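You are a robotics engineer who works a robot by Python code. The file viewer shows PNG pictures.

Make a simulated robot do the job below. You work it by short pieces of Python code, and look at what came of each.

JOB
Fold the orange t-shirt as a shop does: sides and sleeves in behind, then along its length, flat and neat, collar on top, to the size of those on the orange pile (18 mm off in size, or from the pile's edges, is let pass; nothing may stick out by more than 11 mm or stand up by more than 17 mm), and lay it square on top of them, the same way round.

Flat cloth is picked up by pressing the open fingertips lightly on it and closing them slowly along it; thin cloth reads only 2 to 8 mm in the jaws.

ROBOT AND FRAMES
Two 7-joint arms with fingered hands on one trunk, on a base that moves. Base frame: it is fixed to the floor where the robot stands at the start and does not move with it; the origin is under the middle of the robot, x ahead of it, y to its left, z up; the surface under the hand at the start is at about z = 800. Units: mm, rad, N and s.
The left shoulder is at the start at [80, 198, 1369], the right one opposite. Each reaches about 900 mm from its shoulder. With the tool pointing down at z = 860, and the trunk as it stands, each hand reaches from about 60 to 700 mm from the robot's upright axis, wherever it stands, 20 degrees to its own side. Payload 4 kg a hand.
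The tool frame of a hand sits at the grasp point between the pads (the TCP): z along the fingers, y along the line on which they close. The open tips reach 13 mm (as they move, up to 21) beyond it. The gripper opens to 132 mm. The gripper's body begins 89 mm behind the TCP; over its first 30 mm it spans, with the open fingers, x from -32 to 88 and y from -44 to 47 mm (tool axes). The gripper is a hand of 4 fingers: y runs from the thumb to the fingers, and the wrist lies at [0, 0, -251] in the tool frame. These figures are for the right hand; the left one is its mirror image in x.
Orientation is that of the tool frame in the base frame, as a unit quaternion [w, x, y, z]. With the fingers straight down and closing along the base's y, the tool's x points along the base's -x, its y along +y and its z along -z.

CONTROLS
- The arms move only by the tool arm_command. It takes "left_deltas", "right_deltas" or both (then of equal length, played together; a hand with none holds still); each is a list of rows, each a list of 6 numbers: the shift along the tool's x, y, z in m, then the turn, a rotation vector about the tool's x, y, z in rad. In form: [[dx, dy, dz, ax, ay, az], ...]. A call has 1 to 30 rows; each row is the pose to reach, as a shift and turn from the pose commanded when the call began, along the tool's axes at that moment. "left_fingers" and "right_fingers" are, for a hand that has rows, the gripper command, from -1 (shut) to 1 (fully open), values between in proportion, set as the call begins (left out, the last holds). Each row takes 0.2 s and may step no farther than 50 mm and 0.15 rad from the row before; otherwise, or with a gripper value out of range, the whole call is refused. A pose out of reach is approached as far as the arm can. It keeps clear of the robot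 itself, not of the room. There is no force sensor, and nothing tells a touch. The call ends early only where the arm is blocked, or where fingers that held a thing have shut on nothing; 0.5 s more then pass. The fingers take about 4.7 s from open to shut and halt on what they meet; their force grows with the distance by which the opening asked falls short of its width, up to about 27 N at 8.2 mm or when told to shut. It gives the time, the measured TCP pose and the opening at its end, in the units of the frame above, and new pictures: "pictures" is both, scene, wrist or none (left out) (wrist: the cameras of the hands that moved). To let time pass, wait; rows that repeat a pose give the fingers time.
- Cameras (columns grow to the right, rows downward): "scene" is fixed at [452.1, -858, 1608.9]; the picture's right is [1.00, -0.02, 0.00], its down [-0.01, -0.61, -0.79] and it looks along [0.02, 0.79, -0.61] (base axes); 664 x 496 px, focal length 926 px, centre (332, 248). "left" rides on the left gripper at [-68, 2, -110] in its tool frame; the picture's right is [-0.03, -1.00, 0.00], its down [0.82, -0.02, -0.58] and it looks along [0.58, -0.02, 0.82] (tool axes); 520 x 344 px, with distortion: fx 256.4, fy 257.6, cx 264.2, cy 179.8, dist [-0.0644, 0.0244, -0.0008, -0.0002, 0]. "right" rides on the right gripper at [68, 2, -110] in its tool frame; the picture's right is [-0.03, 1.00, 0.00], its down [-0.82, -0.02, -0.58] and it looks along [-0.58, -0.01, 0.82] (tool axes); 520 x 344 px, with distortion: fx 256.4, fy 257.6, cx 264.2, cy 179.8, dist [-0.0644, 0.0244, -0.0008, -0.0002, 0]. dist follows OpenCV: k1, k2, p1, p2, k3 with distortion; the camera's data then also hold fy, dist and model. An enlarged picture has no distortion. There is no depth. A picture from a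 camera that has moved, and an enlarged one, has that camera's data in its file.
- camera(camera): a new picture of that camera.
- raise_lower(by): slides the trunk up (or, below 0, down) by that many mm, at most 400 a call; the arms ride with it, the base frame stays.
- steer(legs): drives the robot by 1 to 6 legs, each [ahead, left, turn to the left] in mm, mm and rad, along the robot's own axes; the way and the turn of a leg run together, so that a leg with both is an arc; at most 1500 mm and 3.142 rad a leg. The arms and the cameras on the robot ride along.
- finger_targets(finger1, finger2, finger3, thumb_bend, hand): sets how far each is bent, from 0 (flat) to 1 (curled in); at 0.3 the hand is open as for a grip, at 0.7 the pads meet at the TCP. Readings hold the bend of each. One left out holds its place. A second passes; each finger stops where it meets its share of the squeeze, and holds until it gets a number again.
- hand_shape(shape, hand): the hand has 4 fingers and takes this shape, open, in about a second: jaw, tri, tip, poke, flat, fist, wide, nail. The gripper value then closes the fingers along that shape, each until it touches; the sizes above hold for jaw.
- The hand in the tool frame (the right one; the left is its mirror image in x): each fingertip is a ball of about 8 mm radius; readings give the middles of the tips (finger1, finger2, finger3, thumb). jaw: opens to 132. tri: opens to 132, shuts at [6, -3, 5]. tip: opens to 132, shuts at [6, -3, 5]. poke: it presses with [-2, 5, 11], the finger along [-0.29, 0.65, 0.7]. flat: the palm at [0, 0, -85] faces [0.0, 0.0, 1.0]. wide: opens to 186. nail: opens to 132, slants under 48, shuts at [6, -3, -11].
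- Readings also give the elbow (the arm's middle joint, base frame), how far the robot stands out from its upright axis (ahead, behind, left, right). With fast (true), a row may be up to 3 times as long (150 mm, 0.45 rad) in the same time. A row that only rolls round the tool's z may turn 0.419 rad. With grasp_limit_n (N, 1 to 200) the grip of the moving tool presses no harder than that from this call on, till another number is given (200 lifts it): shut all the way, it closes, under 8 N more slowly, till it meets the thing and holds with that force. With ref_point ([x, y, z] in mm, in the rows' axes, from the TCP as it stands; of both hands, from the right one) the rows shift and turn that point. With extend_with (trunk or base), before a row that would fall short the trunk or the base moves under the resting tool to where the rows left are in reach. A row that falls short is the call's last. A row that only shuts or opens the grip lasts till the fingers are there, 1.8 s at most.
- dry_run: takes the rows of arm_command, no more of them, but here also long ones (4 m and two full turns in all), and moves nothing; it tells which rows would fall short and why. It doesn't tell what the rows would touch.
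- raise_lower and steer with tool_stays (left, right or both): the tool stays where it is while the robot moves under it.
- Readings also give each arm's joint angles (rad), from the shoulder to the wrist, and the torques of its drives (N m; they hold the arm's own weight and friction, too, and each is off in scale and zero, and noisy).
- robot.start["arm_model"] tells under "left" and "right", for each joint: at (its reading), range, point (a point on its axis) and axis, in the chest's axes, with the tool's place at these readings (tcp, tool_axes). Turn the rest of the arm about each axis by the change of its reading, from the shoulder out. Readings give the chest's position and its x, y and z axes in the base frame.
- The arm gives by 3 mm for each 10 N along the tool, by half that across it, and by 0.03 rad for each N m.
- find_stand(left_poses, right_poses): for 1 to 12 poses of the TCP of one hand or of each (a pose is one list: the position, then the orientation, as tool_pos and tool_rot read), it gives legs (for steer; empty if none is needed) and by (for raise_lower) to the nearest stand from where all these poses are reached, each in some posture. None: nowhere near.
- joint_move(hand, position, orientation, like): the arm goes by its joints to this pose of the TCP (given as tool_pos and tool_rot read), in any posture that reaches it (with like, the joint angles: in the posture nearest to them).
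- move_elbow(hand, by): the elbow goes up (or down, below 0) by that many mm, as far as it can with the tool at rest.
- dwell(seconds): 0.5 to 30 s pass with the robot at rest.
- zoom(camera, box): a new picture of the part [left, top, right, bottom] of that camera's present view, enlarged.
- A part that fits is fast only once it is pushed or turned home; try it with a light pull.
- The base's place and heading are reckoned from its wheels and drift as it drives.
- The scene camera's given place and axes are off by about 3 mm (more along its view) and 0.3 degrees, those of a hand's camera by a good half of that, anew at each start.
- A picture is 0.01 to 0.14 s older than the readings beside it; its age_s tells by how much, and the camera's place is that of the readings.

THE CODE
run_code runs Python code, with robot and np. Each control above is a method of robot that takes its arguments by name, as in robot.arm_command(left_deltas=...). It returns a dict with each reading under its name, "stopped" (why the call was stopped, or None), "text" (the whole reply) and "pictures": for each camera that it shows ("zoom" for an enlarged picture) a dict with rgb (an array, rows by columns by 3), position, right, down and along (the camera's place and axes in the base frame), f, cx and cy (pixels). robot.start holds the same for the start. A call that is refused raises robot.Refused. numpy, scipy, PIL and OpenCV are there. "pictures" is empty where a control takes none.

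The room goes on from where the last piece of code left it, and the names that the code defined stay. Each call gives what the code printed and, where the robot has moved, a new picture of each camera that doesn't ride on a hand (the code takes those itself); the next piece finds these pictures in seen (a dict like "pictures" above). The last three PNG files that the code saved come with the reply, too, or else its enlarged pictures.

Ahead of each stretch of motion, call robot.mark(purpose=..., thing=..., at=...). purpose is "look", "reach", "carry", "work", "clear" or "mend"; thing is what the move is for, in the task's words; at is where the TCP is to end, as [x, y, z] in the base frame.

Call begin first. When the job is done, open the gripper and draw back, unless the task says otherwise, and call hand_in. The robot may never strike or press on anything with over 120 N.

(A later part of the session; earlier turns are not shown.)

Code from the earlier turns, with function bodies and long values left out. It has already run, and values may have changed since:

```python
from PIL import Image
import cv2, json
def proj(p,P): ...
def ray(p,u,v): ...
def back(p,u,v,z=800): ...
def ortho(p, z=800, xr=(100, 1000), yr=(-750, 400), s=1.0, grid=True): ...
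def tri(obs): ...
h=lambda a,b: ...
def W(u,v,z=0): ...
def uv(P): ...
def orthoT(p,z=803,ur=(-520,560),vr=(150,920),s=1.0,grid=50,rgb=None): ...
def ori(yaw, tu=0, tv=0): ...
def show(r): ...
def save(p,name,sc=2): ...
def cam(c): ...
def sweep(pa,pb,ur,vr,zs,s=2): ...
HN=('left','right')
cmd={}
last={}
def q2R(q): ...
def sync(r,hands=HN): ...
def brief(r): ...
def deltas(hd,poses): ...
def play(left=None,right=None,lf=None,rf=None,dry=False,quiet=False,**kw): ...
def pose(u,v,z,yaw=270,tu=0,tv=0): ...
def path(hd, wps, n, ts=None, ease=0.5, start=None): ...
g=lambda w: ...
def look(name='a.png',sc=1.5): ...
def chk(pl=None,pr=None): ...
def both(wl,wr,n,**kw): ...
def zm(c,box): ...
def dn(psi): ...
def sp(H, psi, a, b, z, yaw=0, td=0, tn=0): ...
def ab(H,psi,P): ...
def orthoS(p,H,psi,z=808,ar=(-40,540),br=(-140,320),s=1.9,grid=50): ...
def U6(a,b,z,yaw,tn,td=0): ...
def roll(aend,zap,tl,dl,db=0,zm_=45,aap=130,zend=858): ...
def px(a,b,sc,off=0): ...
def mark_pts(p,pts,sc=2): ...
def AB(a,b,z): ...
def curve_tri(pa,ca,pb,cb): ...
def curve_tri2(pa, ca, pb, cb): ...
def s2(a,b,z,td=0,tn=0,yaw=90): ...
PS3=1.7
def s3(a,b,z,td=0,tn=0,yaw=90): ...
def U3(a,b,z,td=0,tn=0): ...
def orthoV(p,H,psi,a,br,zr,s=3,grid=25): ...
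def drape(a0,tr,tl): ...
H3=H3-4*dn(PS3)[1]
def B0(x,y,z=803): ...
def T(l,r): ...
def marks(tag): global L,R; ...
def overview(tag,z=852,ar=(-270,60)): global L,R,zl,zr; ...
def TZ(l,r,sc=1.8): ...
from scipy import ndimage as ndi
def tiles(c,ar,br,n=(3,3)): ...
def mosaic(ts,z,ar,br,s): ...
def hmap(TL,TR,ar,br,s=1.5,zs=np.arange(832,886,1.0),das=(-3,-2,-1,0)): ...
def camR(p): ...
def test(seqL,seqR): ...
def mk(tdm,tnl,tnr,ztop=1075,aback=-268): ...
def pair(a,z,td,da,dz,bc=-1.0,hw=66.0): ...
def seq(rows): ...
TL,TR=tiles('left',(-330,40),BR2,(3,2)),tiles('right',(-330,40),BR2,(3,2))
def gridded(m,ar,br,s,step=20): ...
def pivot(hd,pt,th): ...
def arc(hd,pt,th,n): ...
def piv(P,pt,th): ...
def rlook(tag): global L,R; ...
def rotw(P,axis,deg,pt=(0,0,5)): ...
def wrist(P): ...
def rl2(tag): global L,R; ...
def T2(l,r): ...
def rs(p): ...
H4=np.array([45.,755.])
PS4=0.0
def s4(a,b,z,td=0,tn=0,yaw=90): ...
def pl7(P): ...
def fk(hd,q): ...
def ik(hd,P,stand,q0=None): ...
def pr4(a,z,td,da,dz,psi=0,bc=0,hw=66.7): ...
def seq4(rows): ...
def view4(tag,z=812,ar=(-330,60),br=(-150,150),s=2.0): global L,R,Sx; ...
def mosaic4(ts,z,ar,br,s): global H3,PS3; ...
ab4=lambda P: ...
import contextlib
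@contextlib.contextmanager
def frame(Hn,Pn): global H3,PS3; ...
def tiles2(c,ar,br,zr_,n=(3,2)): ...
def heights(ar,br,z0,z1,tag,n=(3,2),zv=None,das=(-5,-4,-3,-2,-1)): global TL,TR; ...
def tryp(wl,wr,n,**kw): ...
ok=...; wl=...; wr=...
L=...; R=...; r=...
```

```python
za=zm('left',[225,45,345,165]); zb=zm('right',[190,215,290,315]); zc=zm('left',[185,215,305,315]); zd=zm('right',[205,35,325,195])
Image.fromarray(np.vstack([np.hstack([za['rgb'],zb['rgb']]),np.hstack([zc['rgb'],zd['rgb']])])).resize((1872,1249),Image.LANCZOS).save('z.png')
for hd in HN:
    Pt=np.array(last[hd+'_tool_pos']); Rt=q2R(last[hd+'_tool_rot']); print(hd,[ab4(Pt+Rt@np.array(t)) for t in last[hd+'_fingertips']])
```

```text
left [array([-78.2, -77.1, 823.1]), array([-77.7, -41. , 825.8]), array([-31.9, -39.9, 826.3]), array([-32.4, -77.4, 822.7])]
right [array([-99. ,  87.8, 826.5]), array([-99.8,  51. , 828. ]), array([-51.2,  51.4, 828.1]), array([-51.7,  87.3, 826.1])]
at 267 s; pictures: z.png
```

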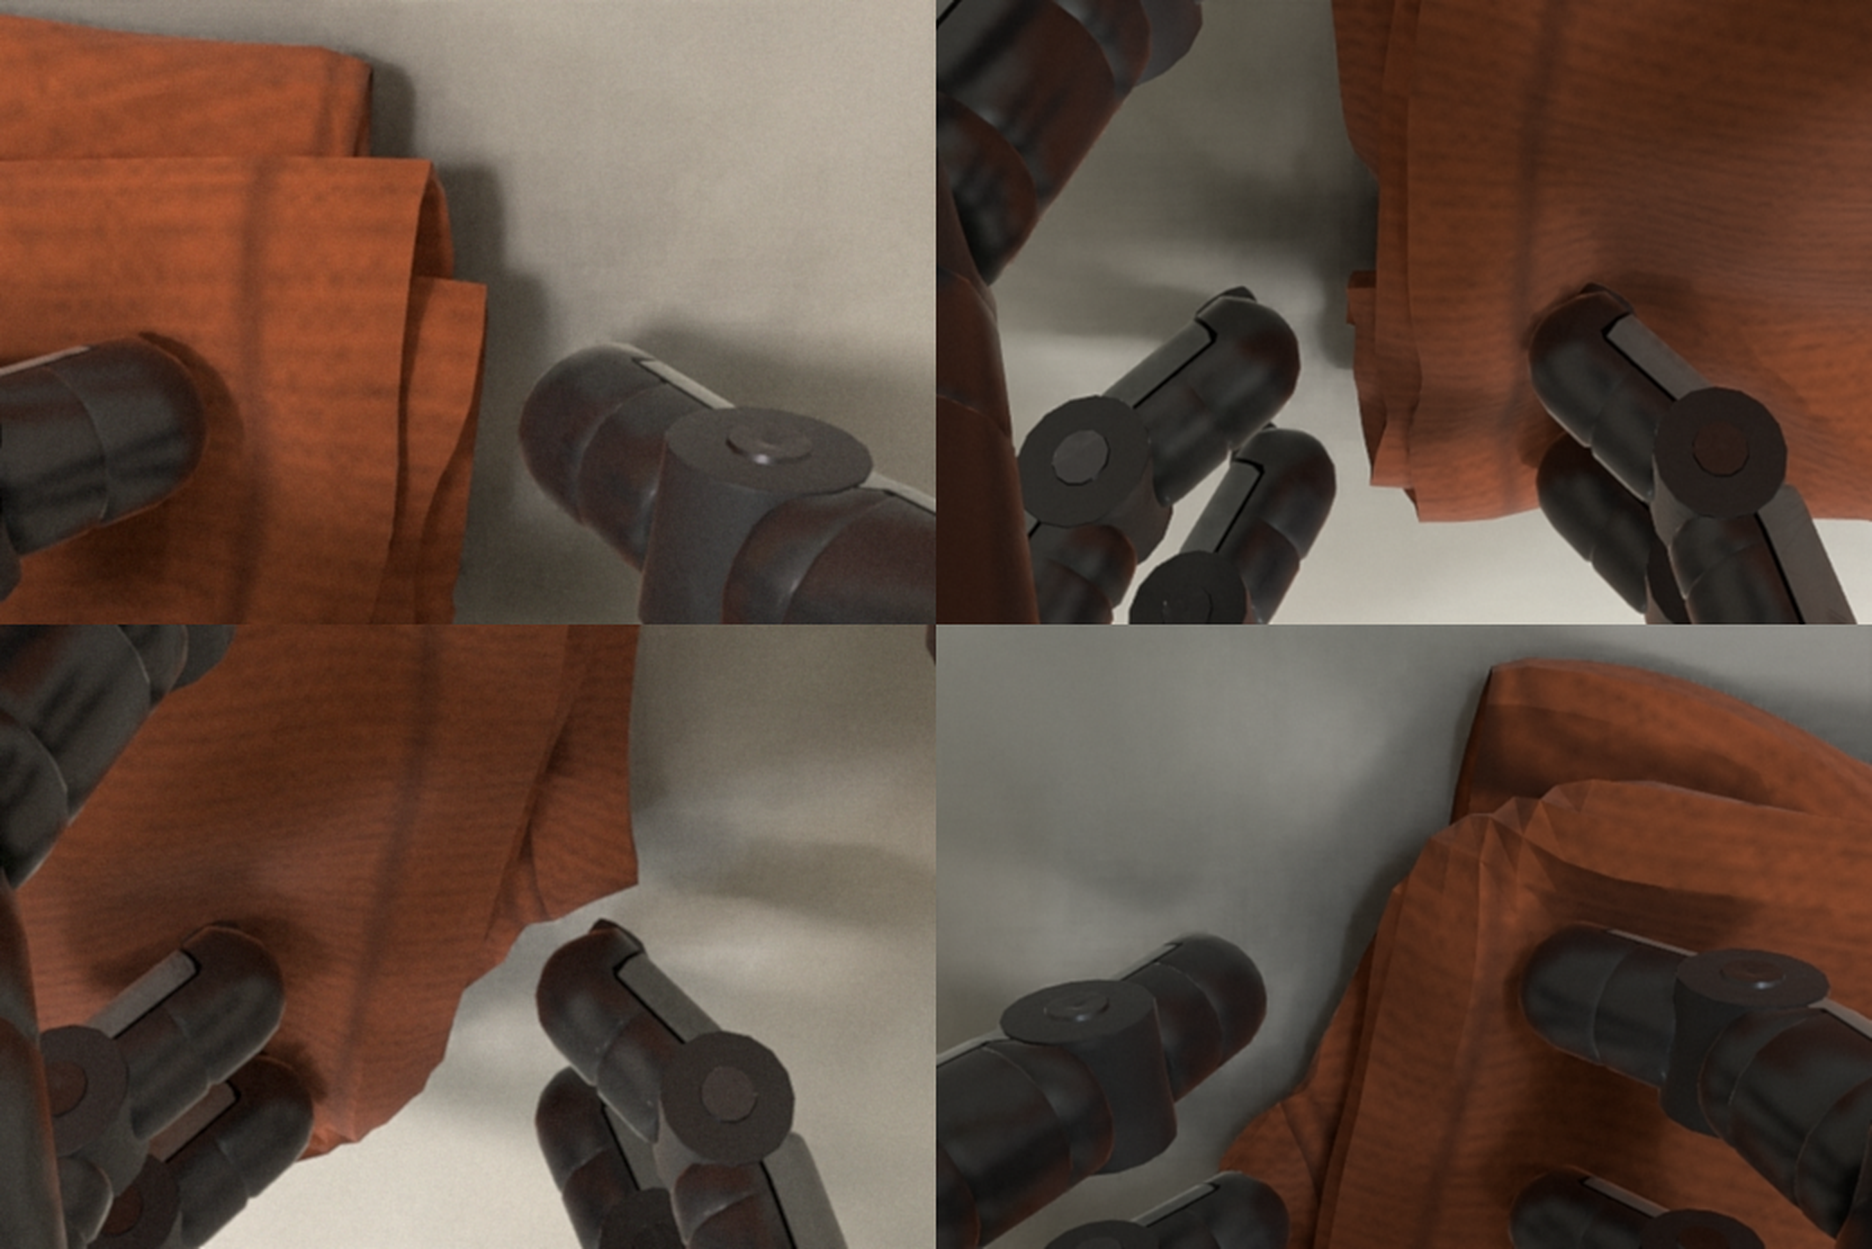

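```python
def TT(p,a,q,b):
    X,res=tri([(p,px(a[0]%936,a[1]%624.5,1.8)),(q,px(b[0]%936,b[1]%624.5,1.8))]); return ab4(X),res
print('left inner layer corner',TT(za,(487,285),zb,(1372,486)))
print('left outer corner',TT(za,(432,160),zb,(1420,520)))
print('right hem corner',TT(zc,(400,1112),zd,(1425,845)),TT(zc,(355,1140),zd,(1490,815)))
print('right neck pt',TT(zc,(638,884),zd,(1218,1165)))
```

```text
left inner layer corner (array([-43.3, -88.7, 816. ]), array([1.2, 1.2]))
left outer corner (array([-49.5, -99.7, 816. ]), array([0.8, 0.8]))
right hem corner (array([-79.6, 102.3, 814.8]), array([1.5, 1.5])) (array([-86.9, 106.6, 817.2]), array([1.1, 1.1]))
right neck pt (array([-45.1,  49.4, 809.4]), array([1.2, 1.2]))
at 267 s; pictures: none, as the robot has not moved
```

```python
robot.mark(purpose='mend',thing='hem of the orange t-shirt',at=s4(-57,-60,827,8,-4)[0].round().tolist())
r=robot.raise_lower(by=-90,tool_stays='both'); last.update(r); sync(r); brief(r)
r=both([s4(-55.5,-60,827.8,8,-4)],[s4(-74.5,70,828.8,8,3)],3)
if r:
    L,R=look('c31.png')
    za=zm('left',[225,45,345,165]); zb=zm('right',[190,215,290,315]); zc=zm('left',[185,215,305,315]); zd=zm('right',[205,35,325,195])
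    Image.fromarray(np.vstack([np.hstack([za['rgb'],zb['rgb']]),np.hstack([zc['rgb'],zd['rgb']])])).resize((1872,1249),Image.LANCZOS).save('z.png')
    def tips4():
        for hd in HN:
            Pt=np.array(last[hd+'_tool_pos']); Rt=q2R(last[hd+'_tool_rot']); print(hd,ab4(Pt),[ab4(Pt+Rt@np.array(t)).tolist() for t in last[hd+'_fingertips']])
    tips4()
```

```text
t 269.0 stopped None chest [76.9, 17.8, 1382.7]
left uvz [104.2 699.4 831. ] err [0. 0. 0.] rot [0. 0. 0.] w 28.6 tips [[-18.5, 23.1, 5.2], [17.7, 22.6, 5.0], [18.8, -23.2, 4.6], [-18.9, -22.7, 5.7]] 
   q [-0.204, 0.836, 0.045, 0.452, 2.747, 1.566, -0.267] tq [0.26, 18.79, 12.4, 6.18, 0.06, 0.03, -0.02]
right uvz [-25.1 679.3 833. ] err [0. 0. 0.] rot [0. 0. 0.] w 32.1 tips [[18.3, 23.5, 4.7], [-18.5, 24.2, 5.2], [-18.0, -24.4, 5.1], [17.9, -23.8, 5.2]] 
   q [-0.222, 0.674, 0.113, 0.661, 2.667, 1.724, -0.323] tq [-0.05, 18.49, 12.43, 6.94, -0.04, -0.05, 0.02]
NOT MOVED left hand would fall short: row 2, 3 (row 2: the arm is stretched; short by 2.0 mm and 0.07 rad; the last pose is in reach with the trunk moved by -100.0 mm; with extend_with the robot looks for a place from which the rows are in reach)
right hand would fall short: row 3 (row 3: the arm is stretched; short by 3.0 mm and 0.035 rad; the last pose is in reach with the trunk moved by -50.0 mm; with extend_with the robot looks for a place from which the rows are in reach)
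at 269 s; pictures: scene
```

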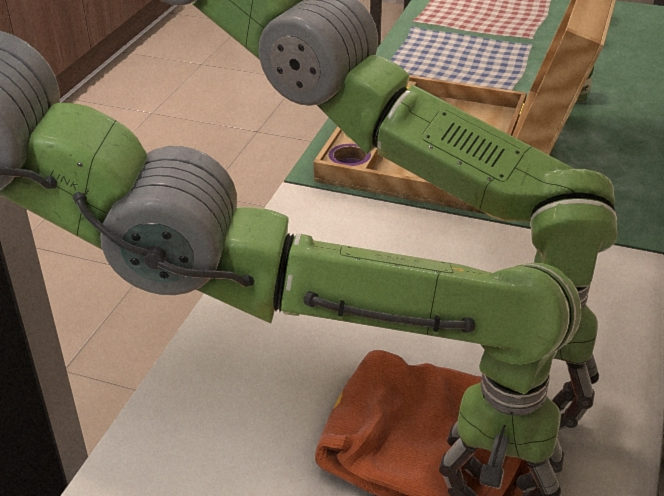

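```python
view4('a')
z=zm('scene',[150,100,550,400]); 
Sx=cam('scene'); save(Sx,'s.png',1.8)
brief(last)
for hd in HN: print(hd, ab4(cmd[hd][0]))
print(last['text'][:2500])
```

```text
t 269.0 stopped None chest [76.9, 17.8, 1382.7]
left uvz [104.2 699.4 831. ] err [0. 0. 0.] rot [0. 0. 0.] w 28.6 tips [[-18.5, 23.1, 5.2], [17.7, 22.6, 5.0], [18.8, -23.2, 4.6], [-18.9, -22.7, 5.7]] 
   q [-0.204, 0.836, 0.045, 0.452, 2.747, 1.566, -0.267] tq [0.26, 18.79, 12.4, 6.18, 0.06, 0.03, -0.02]
right uvz [-25.1 679.3 833. ] err [0. 0. 0.] rot [0. 0. 0.] w 32.1 tips [[18.3, 23.5, 4.7], [-18.5, 24.2, 5.2], [-18.0, -24.4, 5.1], [17.9, -23.8, 5.2]] 
   q [-0.222, 0.674, 0.113, 0.661, 2.667, 1.724, -0.323] tq [-0.05, 18.49, 12.43, 6.94, -0.04, -0.05, 0.02]
left [-55.6 -59.2 831. ]
right [-75.7  70.1 833. ]
clock: 269.0
left_tool_pos: [692.9, -141.3, 831.0]
left_tool_rot: [-0.027, -0.573, 0.819, -0.02]
left_grip_width: 28.6
left_shape: jaw
left_bend: [0.61, 0.61, 0.61, 0.62]
left_fingertips: [[-18.5, 23.1, 5.2], [17.7, 22.6, 5.0], [18.8, -23.2, 4.6], [-18.9, -22.7, 5.7]]
left_joint angles: [-0.204, 0.836, 0.045, 0.452, 2.747, 1.566, -0.267]
left_joint torques: [0.26, 18.79, 12.4, 6.18, 0.06, 0.03, -0.02]
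left_elbow: [451.0, 29.0, 1191.0]
right_tool_pos: [629.8, -255.9, 833.0]
right_tool_rot: [0.022, -0.574, 0.818, 0.016]
right_grip_width: 32.1
right_shape: jaw
right_bend: [0.6, 0.6, 0.6, 0.61]
right_fingertips: [[18.3, 23.5, 4.7], [-18.5, 24.2, 5.2], [-18.0, -24.4, 5.1], [17.9, -23.8, 5.2]]
right_joint angles: [-0.222, 0.674, 0.113, 0.661, 2.667, 1.724, -0.323]
right_joint torques: [-0.05, 18.49, 12.43, 6.94, -0.04, -0.05, 0.02]
right_elbow: [326.0, -227.0, 1159.0]
right hand out of reach, approached as far as the arm can: row 1
trunk travel left (down, up): [-792.0, 48.0]
robot x, y, heading: [70.9, 22.1, -0.356]
stands out: [700.0, 280.0, 280.0, 280.0]
chest position: [76.9, 17.8, 1382.7]
chest axes: [[0.9372, -0.3487, -0.0035], [0.3487, 0.9372, 0.0], [0.0033, -0.0012, 1.0]]
at 269 s; pictures: a.png, ao.png, s.png
```

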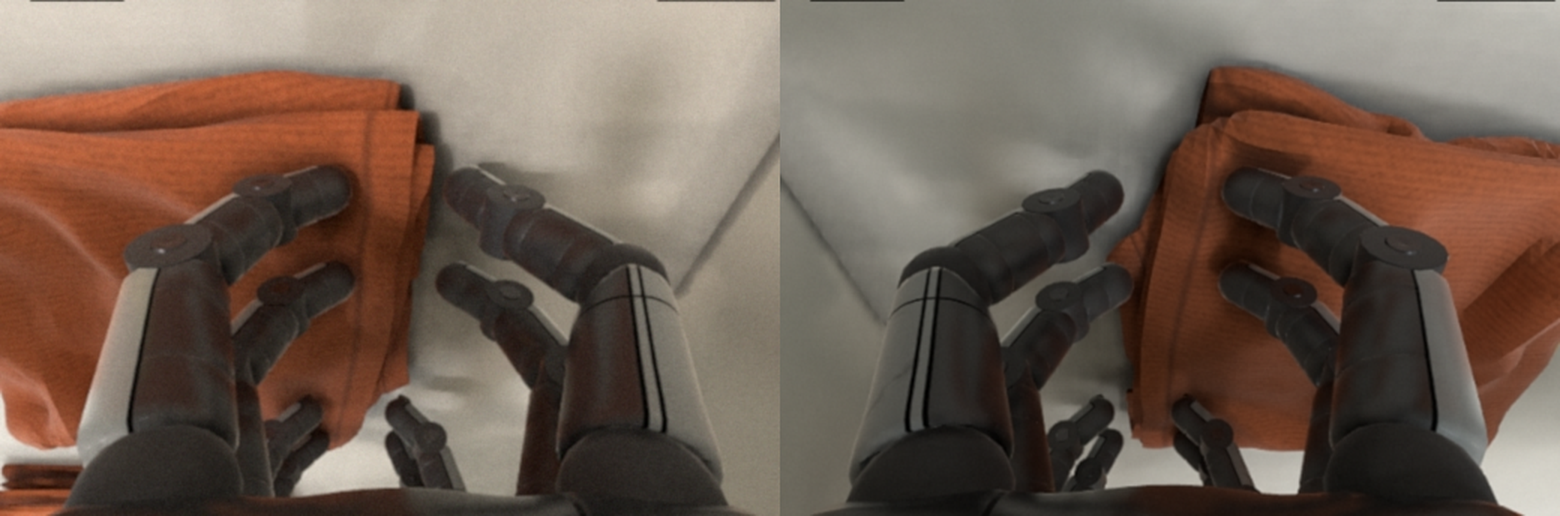

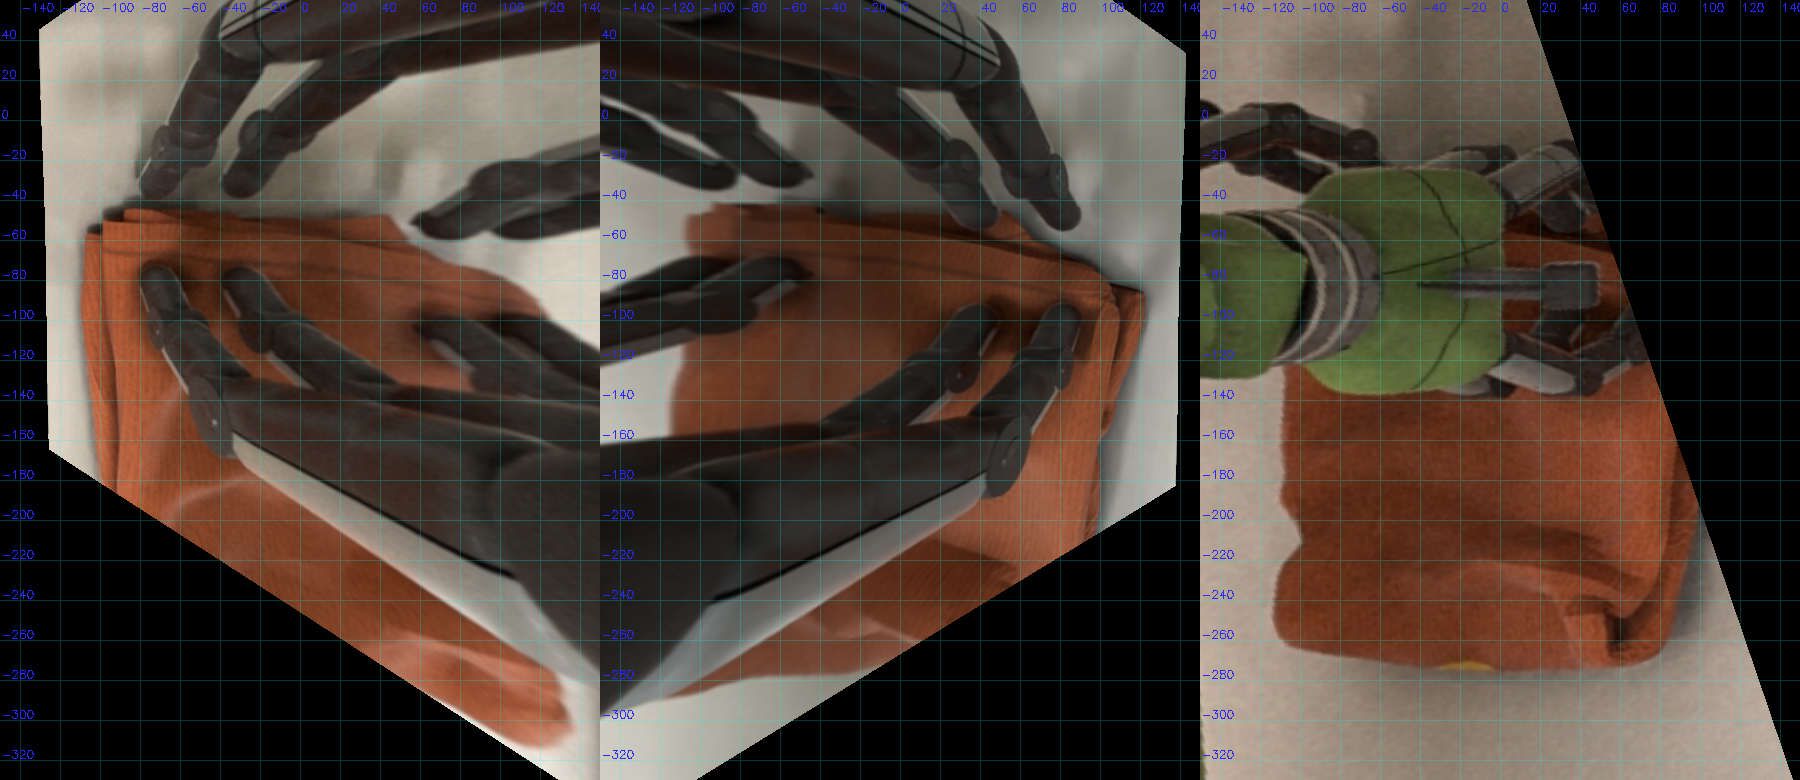

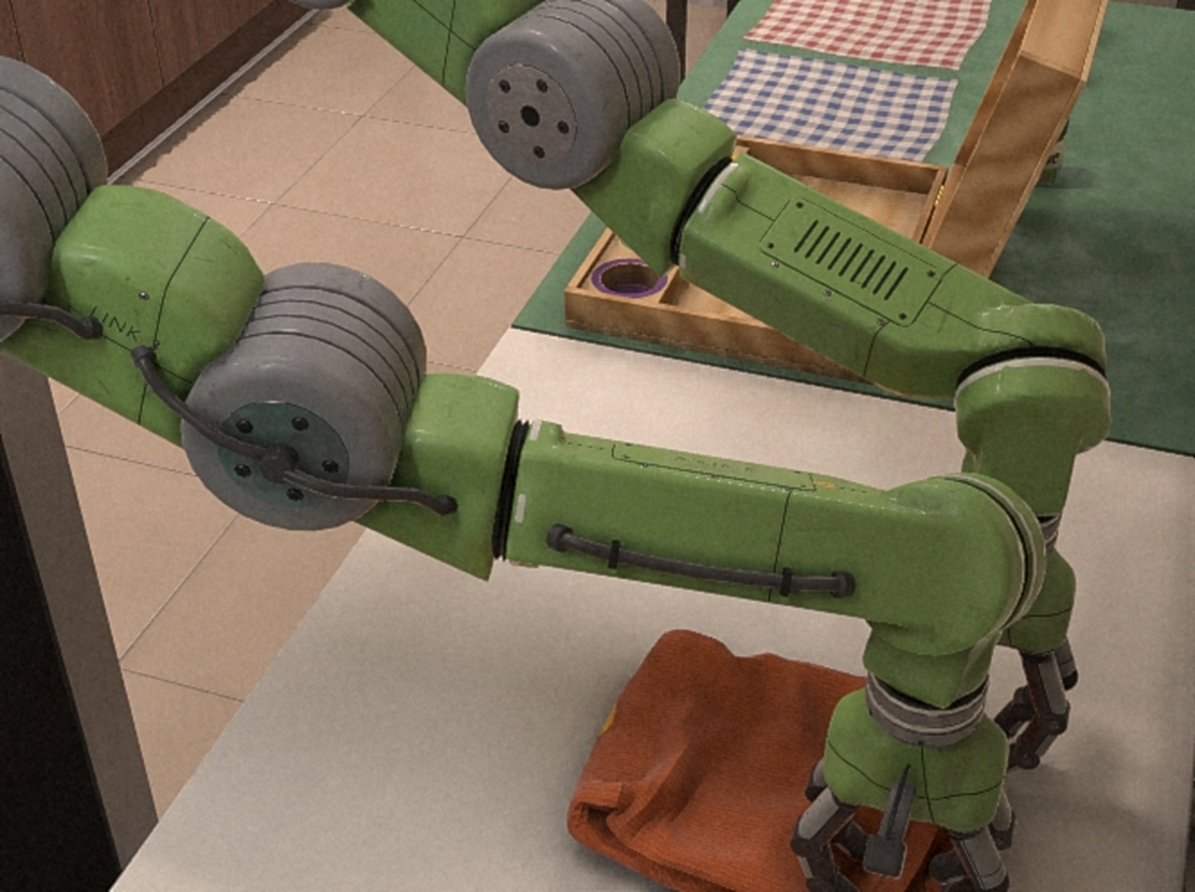

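```python
def tips4(r=None):
    r=r or last
    for hd in HN:
        P=np.array(r[hd+'_tool_pos']); R_=q2R(r[hd+'_tool_rot'])
        print(hd,[ab4(P+R_@np.array(t)).round(1).tolist() for t in r[hd+'_fingertips']])
tips4()
wl=[(cmd['left'][0]+[0,0,-6.5],cmd['left'][1])]; wr=[(cmd['right'][0]+[0,0,-7],cmd['right'][1])]
robot.mark(purpose='mend',thing='orange t-shirt hem',at=[float(x) for x in wl[0][0]])
r=both(wl,wr,2)
tips4()
L,R=look('a.png')
zl=zm('left',[170,40,370,240]); zr=zm('right',[160,40,360,240])
Image.fromarray(np.hstack([zl['rgb'],zr['rgb']])).save('z.png')
```

```text
left [[-78.6, -77.3, 824.5], [-78.2, -41.2, 827.2], [-32.4, -40.1, 827.7], [-32.8, -77.7, 824.1]]
right [[-99.1, 88.1, 827.3], [-99.9, 51.4, 828.8], [-51.3, 51.8, 828.9], [-51.8, 87.6, 826.8]]
t 270.5 stopped None chest [76.6, 17.8, 1382.7]
left uvz [105.  698.3 825.3] err [ 0.8 -1.1  0.8] rot [-0.  0.  0.] w 28.8 tips [[-18.5, 23.1, 5.2], [17.7, 22.6, 5.0], [18.8, -23.2, 4.6], [-19.3, -23.8, 6.1]] 
   q [-0.204, 0.857, 0.016, 0.435, 2.761, 1.532, -0.257] tq [0.0, 18.11, 11.69, 5.63, -0.05, 0.06, -0.08]
right uvz [-24.8 679.2 826.8] err [ 0.3 -0.1  0.8] rot [-0.003  0.    -0.   ] w 32.1 tips [[18.3, 23.5, 4.7], [-18.5, 24.2, 5.2], [-18.0, -24.4, 5.1], [17.9, -23.8, 5.2]] 
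   q [-0.222, 0.693, 0.091, 0.639, 2.683, 1.689, -0.309] tq [-0.38, 17.9, 11.94, 6.76, 0.02, -0.07, 0.01]
left [[-79.8, -78.1, 818.8], [-79.3, -42.0, 821.5], [-33.5, -40.9, 822.0], [-32.9, -78.8, 818.0]]
right [[-99.2, 87.8, 821.1], [-100.0, 51.1, 822.6], [-51.4, 51.5, 822.7], [-51.9, 87.3, 820.7]]
at 271 s; pictures: scene, a.png, z.png
```

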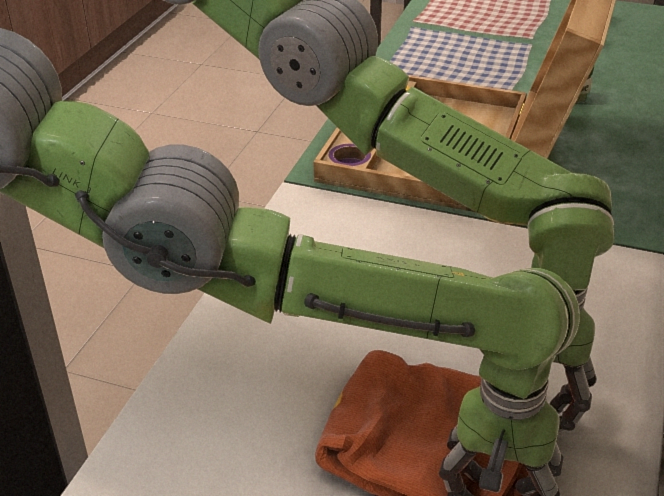

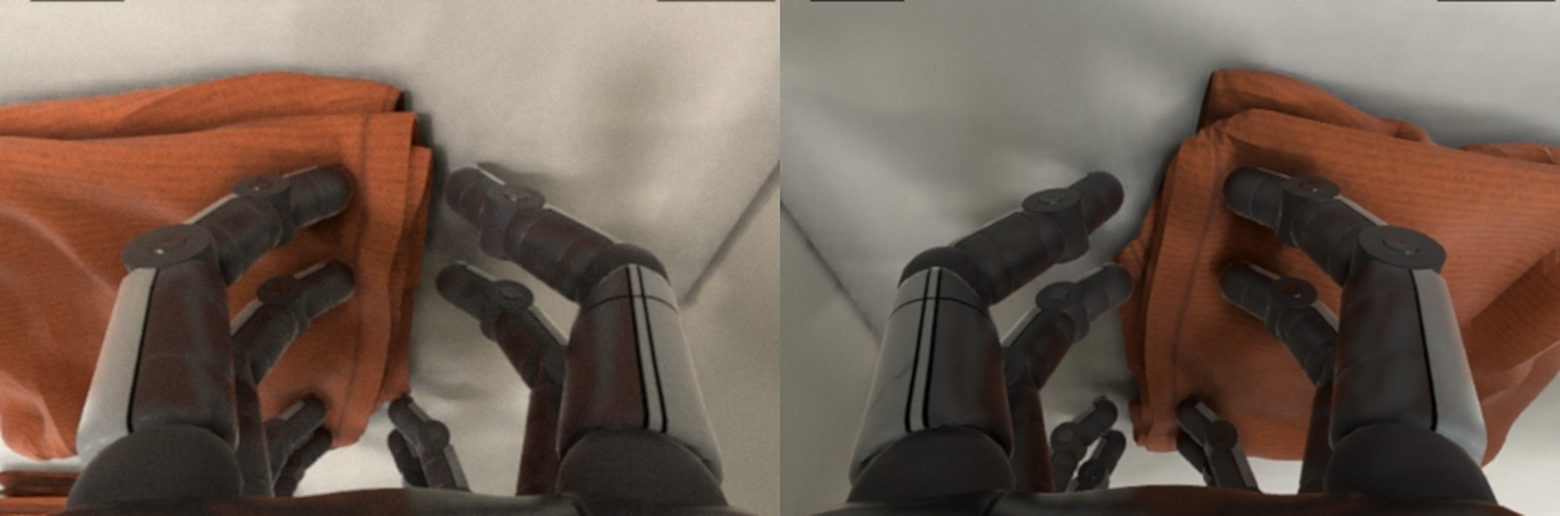

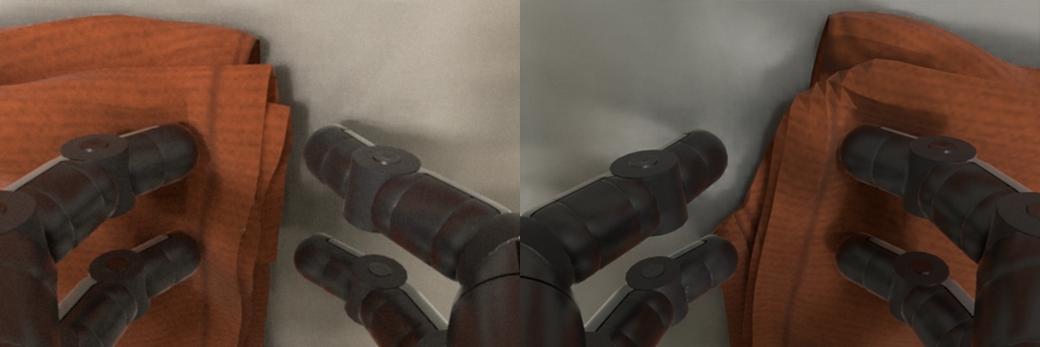

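```python
robot.mark(purpose='mend',thing='orange t-shirt hem',at=[float(x) for x in cmd['left'][0]])
r=play([cmd['left']]*5,[cmd['right']]*5,lf=-1,rf=-1,grasp_limit_n=12)
tips4()
L,R=look('a.png')
zl=zm('left',[170,40,370,300]); zr=zm('right',[160,40,360,300])
Image.fromarray(np.hstack([zl['rgb'],zr['rgb']])).resize((1400,910),Image.LANCZOS).save('z.png')
```

```text
t 273.5 stopped None chest [76.3, 18.0, 1382.7]
left uvz [104.4 697.3 826. ] err [ 0.2 -2.1  1.5] rot [-0.  0.  0.] w 0.0 tips [[-17.8, 12.2, 6.6], [18.7, 7.7, 7.2], [17.9, -7.8, 5.9], [-18.9, -5.1, 6.8]] 
   q [-0.204, 0.846, 0.026, 0.443, 2.758, 1.543, -0.26] tq [0.59, 18.25, 11.79, 5.78, -0.06, -0.07, -0.02]
right uvz [-24.7 679.1 827. ] err [ 0.3 -0.2  1. ] rot [-0.003  0.    -0.   ] w 0.0 tips [[18.3, 7.5, 8.2], [-17.4, 6.0, 6.6], [-18.4, -7.3, 6.3], [18.0, -6.0, 7.5]] 
   q [-0.222, 0.693, 0.091, 0.639, 2.681, 1.689, -0.309] tq [0.04, 17.71, 11.62, 6.5, -0.03, -0.15, -0.01]
left [[-69.8, -76.7, 818.2], [-65.4, -40.3, 820.1], [-49.9, -41.1, 821.3], [-52.5, -77.8, 818.0]]
right [[-83.3, 87.6, 817.8], [-81.9, 52.0, 821.4], [-68.6, 51.0, 821.7], [-69.8, 87.3, 818.5]]
at 274 s; pictures: scene, a.png, z.png
```

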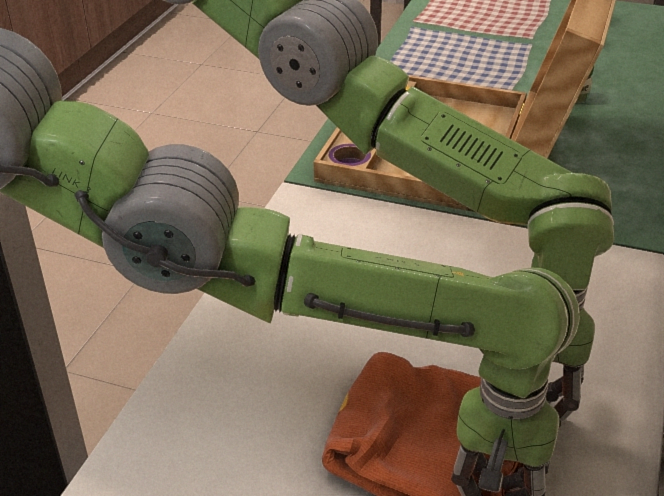

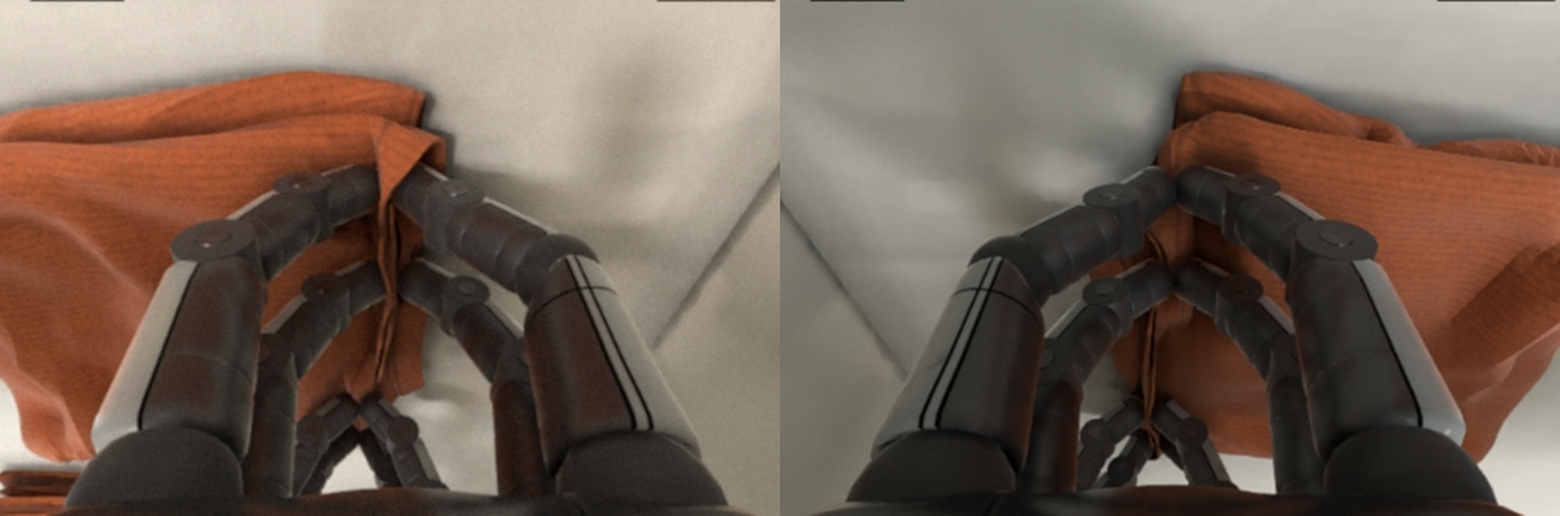

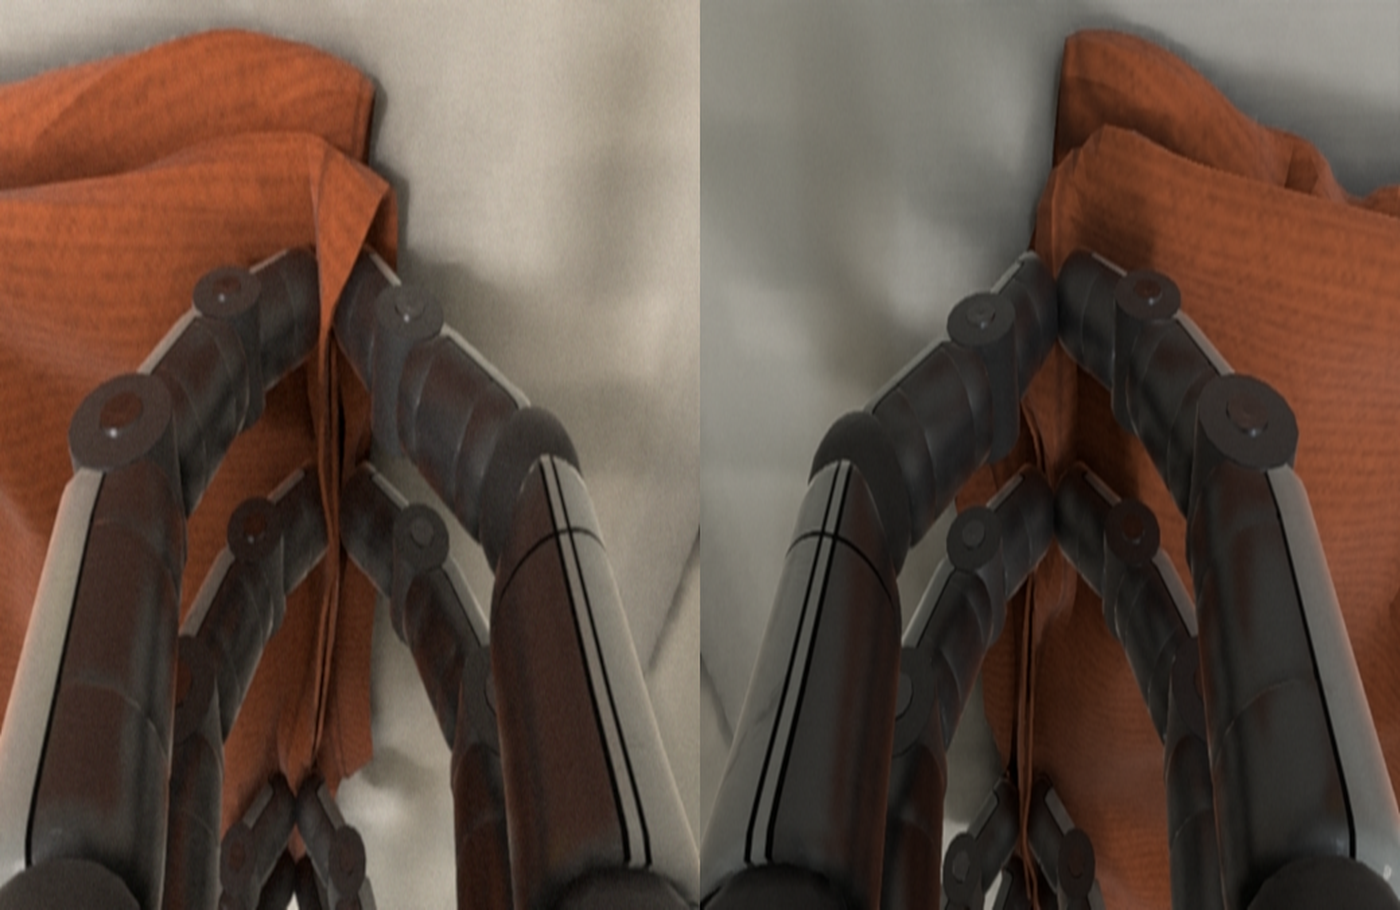

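```python
zl=zm('left',[190,235,300,344]); zr=zm('right',[215,80,310,230]); zs=zm('scene',[420,420,580,496])
Image.fromarray(zl['rgb']).resize((900,int(900*zl['rgb'].shape[0]/zl['rgb'].shape[1])),Image.LANCZOS).save('z1.png')
Image.fromarray(zr['rgb']).resize((650,int(650*zr['rgb'].shape[0]/zr['rgb'].shape[1])),Image.LANCZOS).save('z2.png')
Image.fromarray(zs['rgb']).resize((1100,int(1100*zs['rgb'].shape[0]/zs['rgb'].shape[1])),Image.LANCZOS).save('z3.png')
print(zl['rgb'].shape,zr['rgb'].shape)
```

```text
(347, 520, 3) (347, 520, 3)
at 274 s; pictures: z1.png, z2.png, z3.png
```

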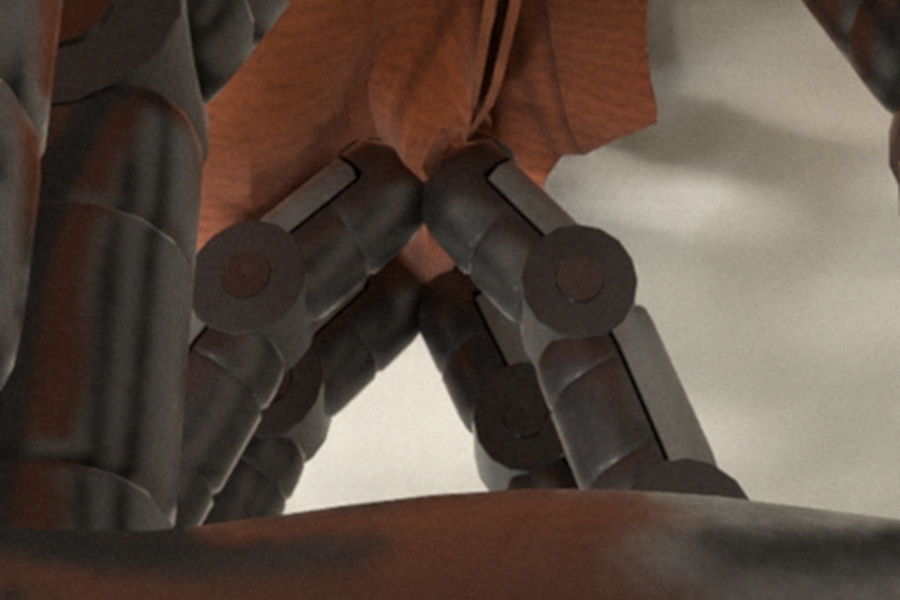

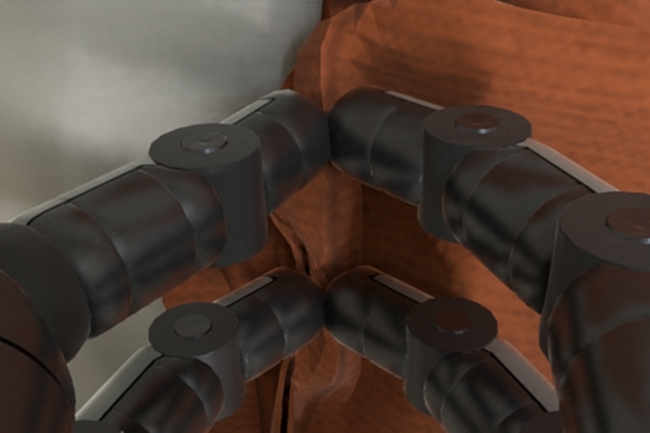

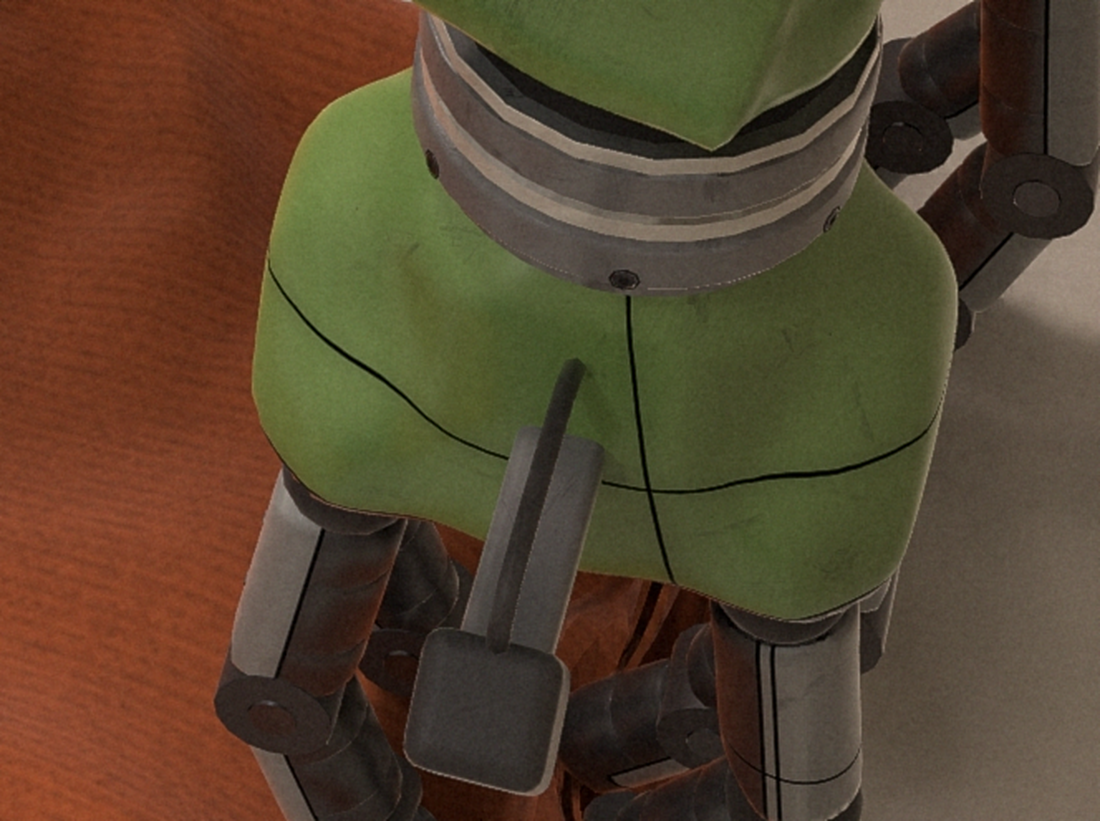

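```python
for td in (0,-4,-6,-8,-10):
    wl=[s4(-56+40,-59,823,td,-4)]; wr=[s4(-76+40,70,824.5,td,3)]
    print(td,tryp(wl,wr,6))
print(robot.start['arm_model']['right'])
view4('a',z=810)
```

```text
0 (False, 'left hand would fall short: row 2, 3, 4, 5, 6 (row 2: the arm is stretched; short by 5.0 mm and 0.0 rad; the last pose is in reach with the trunk moved by -100.0 mm; with extend_with the robot looks for a place from which the rows are in reach)\nright hand would fall short: row 4, 5, 6 (row 4: the arm is stretched; short by 6.0 mm and 0.0 rad; the last pose is in reach with the trunk moved by -50.0 mm; with extend_with the robot looks for a place from which the rows are in reach)\n')
-4 (False, 'left hand would fall short: row 3, 4, 5, 6 (row 3: joint 5 at its end (1 is at the shoulder); short by 8.0 mm and 0.017 rad; the last pose is in reach with the trunk moved by -50.0 mm; with extend_with the robot looks for a place from which the rows are in reach)\n')
-6 (False, 'left hand would fall short: row 4, 5, 6 (row 4: joint 5 at its end (1 is at the shoulder); short by 8.0 mm and 0.017 rad; the last pose is in reach with the trunk moved by -150.0 mm; with extend_with the robot looks for a place from which the rows are in reach)\n')
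-8 (True, '')
-10 (True, '')
{'at': [0.01309, -1.08333, 1.59645, 1.54776, 1.84743, 2.86007, 0.26302], 'range': [[-1.8675, 1.8675], [-1.15192, 2.16421], [-0.45379, 1.65806], [0.03491, 2.56563], [-2.86234, 2.86234], [-2.86234, 2.86234], [-3.00197, 3.00197]], 'point': [[79.0, -197.4, 100.3], [79.1, -197.4, 0.2], [-69.3, -195.5, -78.5], [44.6, -197.0, -207.1], [147.7, -198.3, -192.9], [330.7, -200.7, -95.1], [330.8, -200.7, -165.1]], 'axis': [[0.0007, -0.0001, -1.0], [-0.0131, -0.9999, 0.0001], [-0.0131, -0.9999, 0.0001], [-0.0131, -0.9999, 0.0001], [0.8819, -0.0115, 0.4714], [0.8368, 0.2256, -0.4989], [0.0014, 0.0005, -1.0]], 'slides': [False, False, False, False, False, False, False], 'tcp': [331.0, -200.6, -346.4], 'tool_axes': [[-1.0, -0.0001, -0.0014], [-0.0001, 1.0, 0.0005], [0.0014, 0.0005, -1.0]]}
at 274 s; pictures: scene, a.png, ao.png
```

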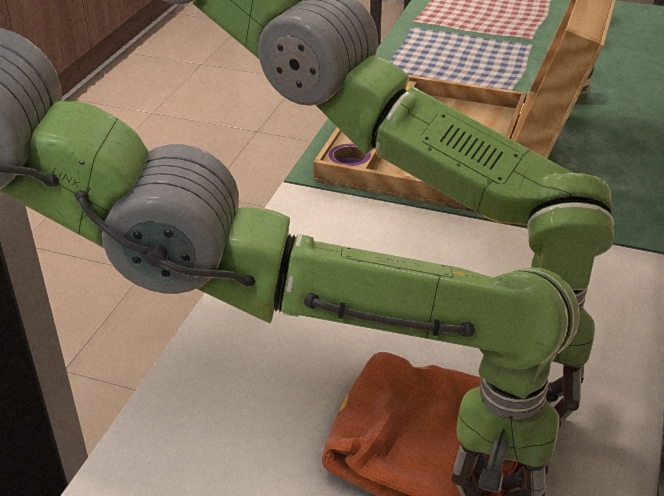

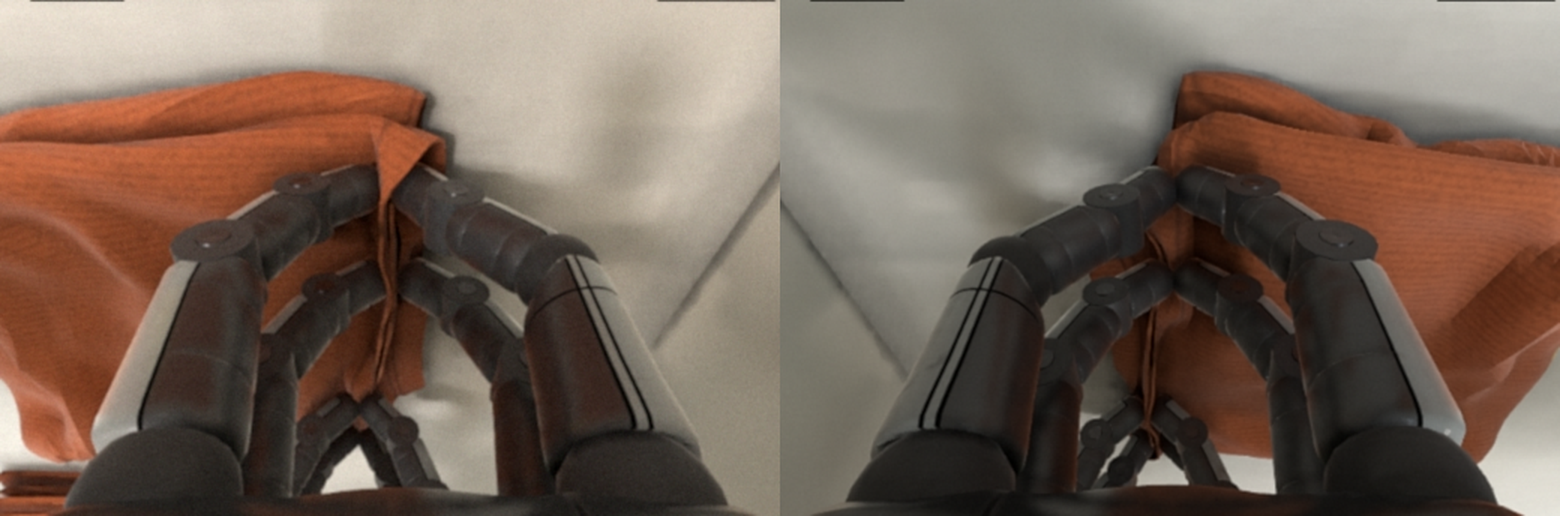

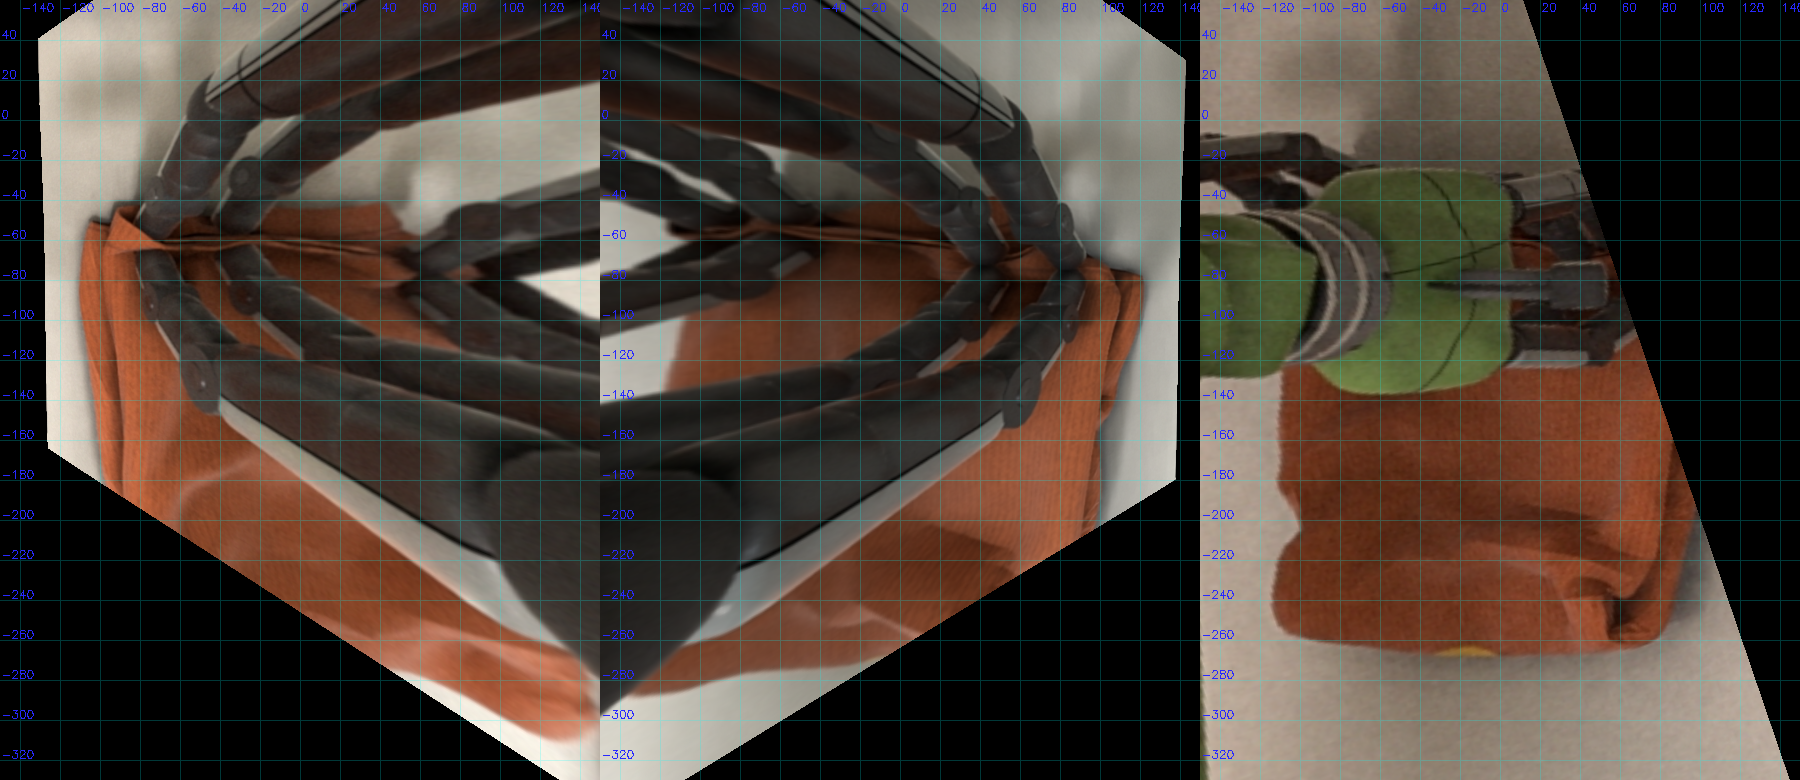

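```python
wl=[s4(-54,-59,823.2,-1.5,-4),s4(-56+44,-59,823.2,-10,-4)]; wr=[s4(-74,70,824.3,-1.5,3),s4(-76+44,70,824.3,-10,3)]
robot.mark(purpose='mend',thing='orange t-shirt',at=[float(x) for x in wl[-1][0]])
r=both(wl,wr,7,ts=np.array([1.5,7]))
tips4(); view4('a',z=810)
```

```text
t 275.4 stopped None chest [75.7, 18.1, 1382.7]
left uvz [104.1 741.6 825.3] err [ 0.1 -1.4  2.1] rot [ 0.001 -0.     0.   ] w 0.0 tips [[-18.2, 11.0, 5.6], [18.7, 7.7, 7.2], [17.9, -7.8, 5.9], [-18.9, -5.1, 6.8]] 
   q [-0.204, 0.93, -0.072, 0.407, 2.824, 1.272, -0.155] tq [0.44, 17.96, 11.09, 5.08, -0.16, -0.2, -0.06]
right uvz [-25.  722.6 826.1] err [ 0.  -0.4  1.8] rot [-0.001 -0.001 -0.001] w 0.0 tips [[18.3, 8.1, 7.2], [-17.4, 6.0, 6.6], [-18.4, -7.3, 6.3], [18.0, -6.0, 7.5]] 
   q [-0.223, 0.728, 0.038, 0.637, 2.738, 1.445, -0.201] tq [-0.6, 16.25, 11.02, 5.97, -0.08, -0.17, -0.01]
left [[-23.2, -76.8, 816.6], [-19.8, -39.9, 818.2], [-4.8, -40.9, 822.1], [-7.1, -77.5, 818.2]]
right [[-39.0, 87.8, 816.7], [-37.2, 52.2, 819.4], [-24.2, 51.3, 822.1], [-25.1, 87.6, 818.9]]
at 276 s; pictures: scene, a.png, ao.png
```

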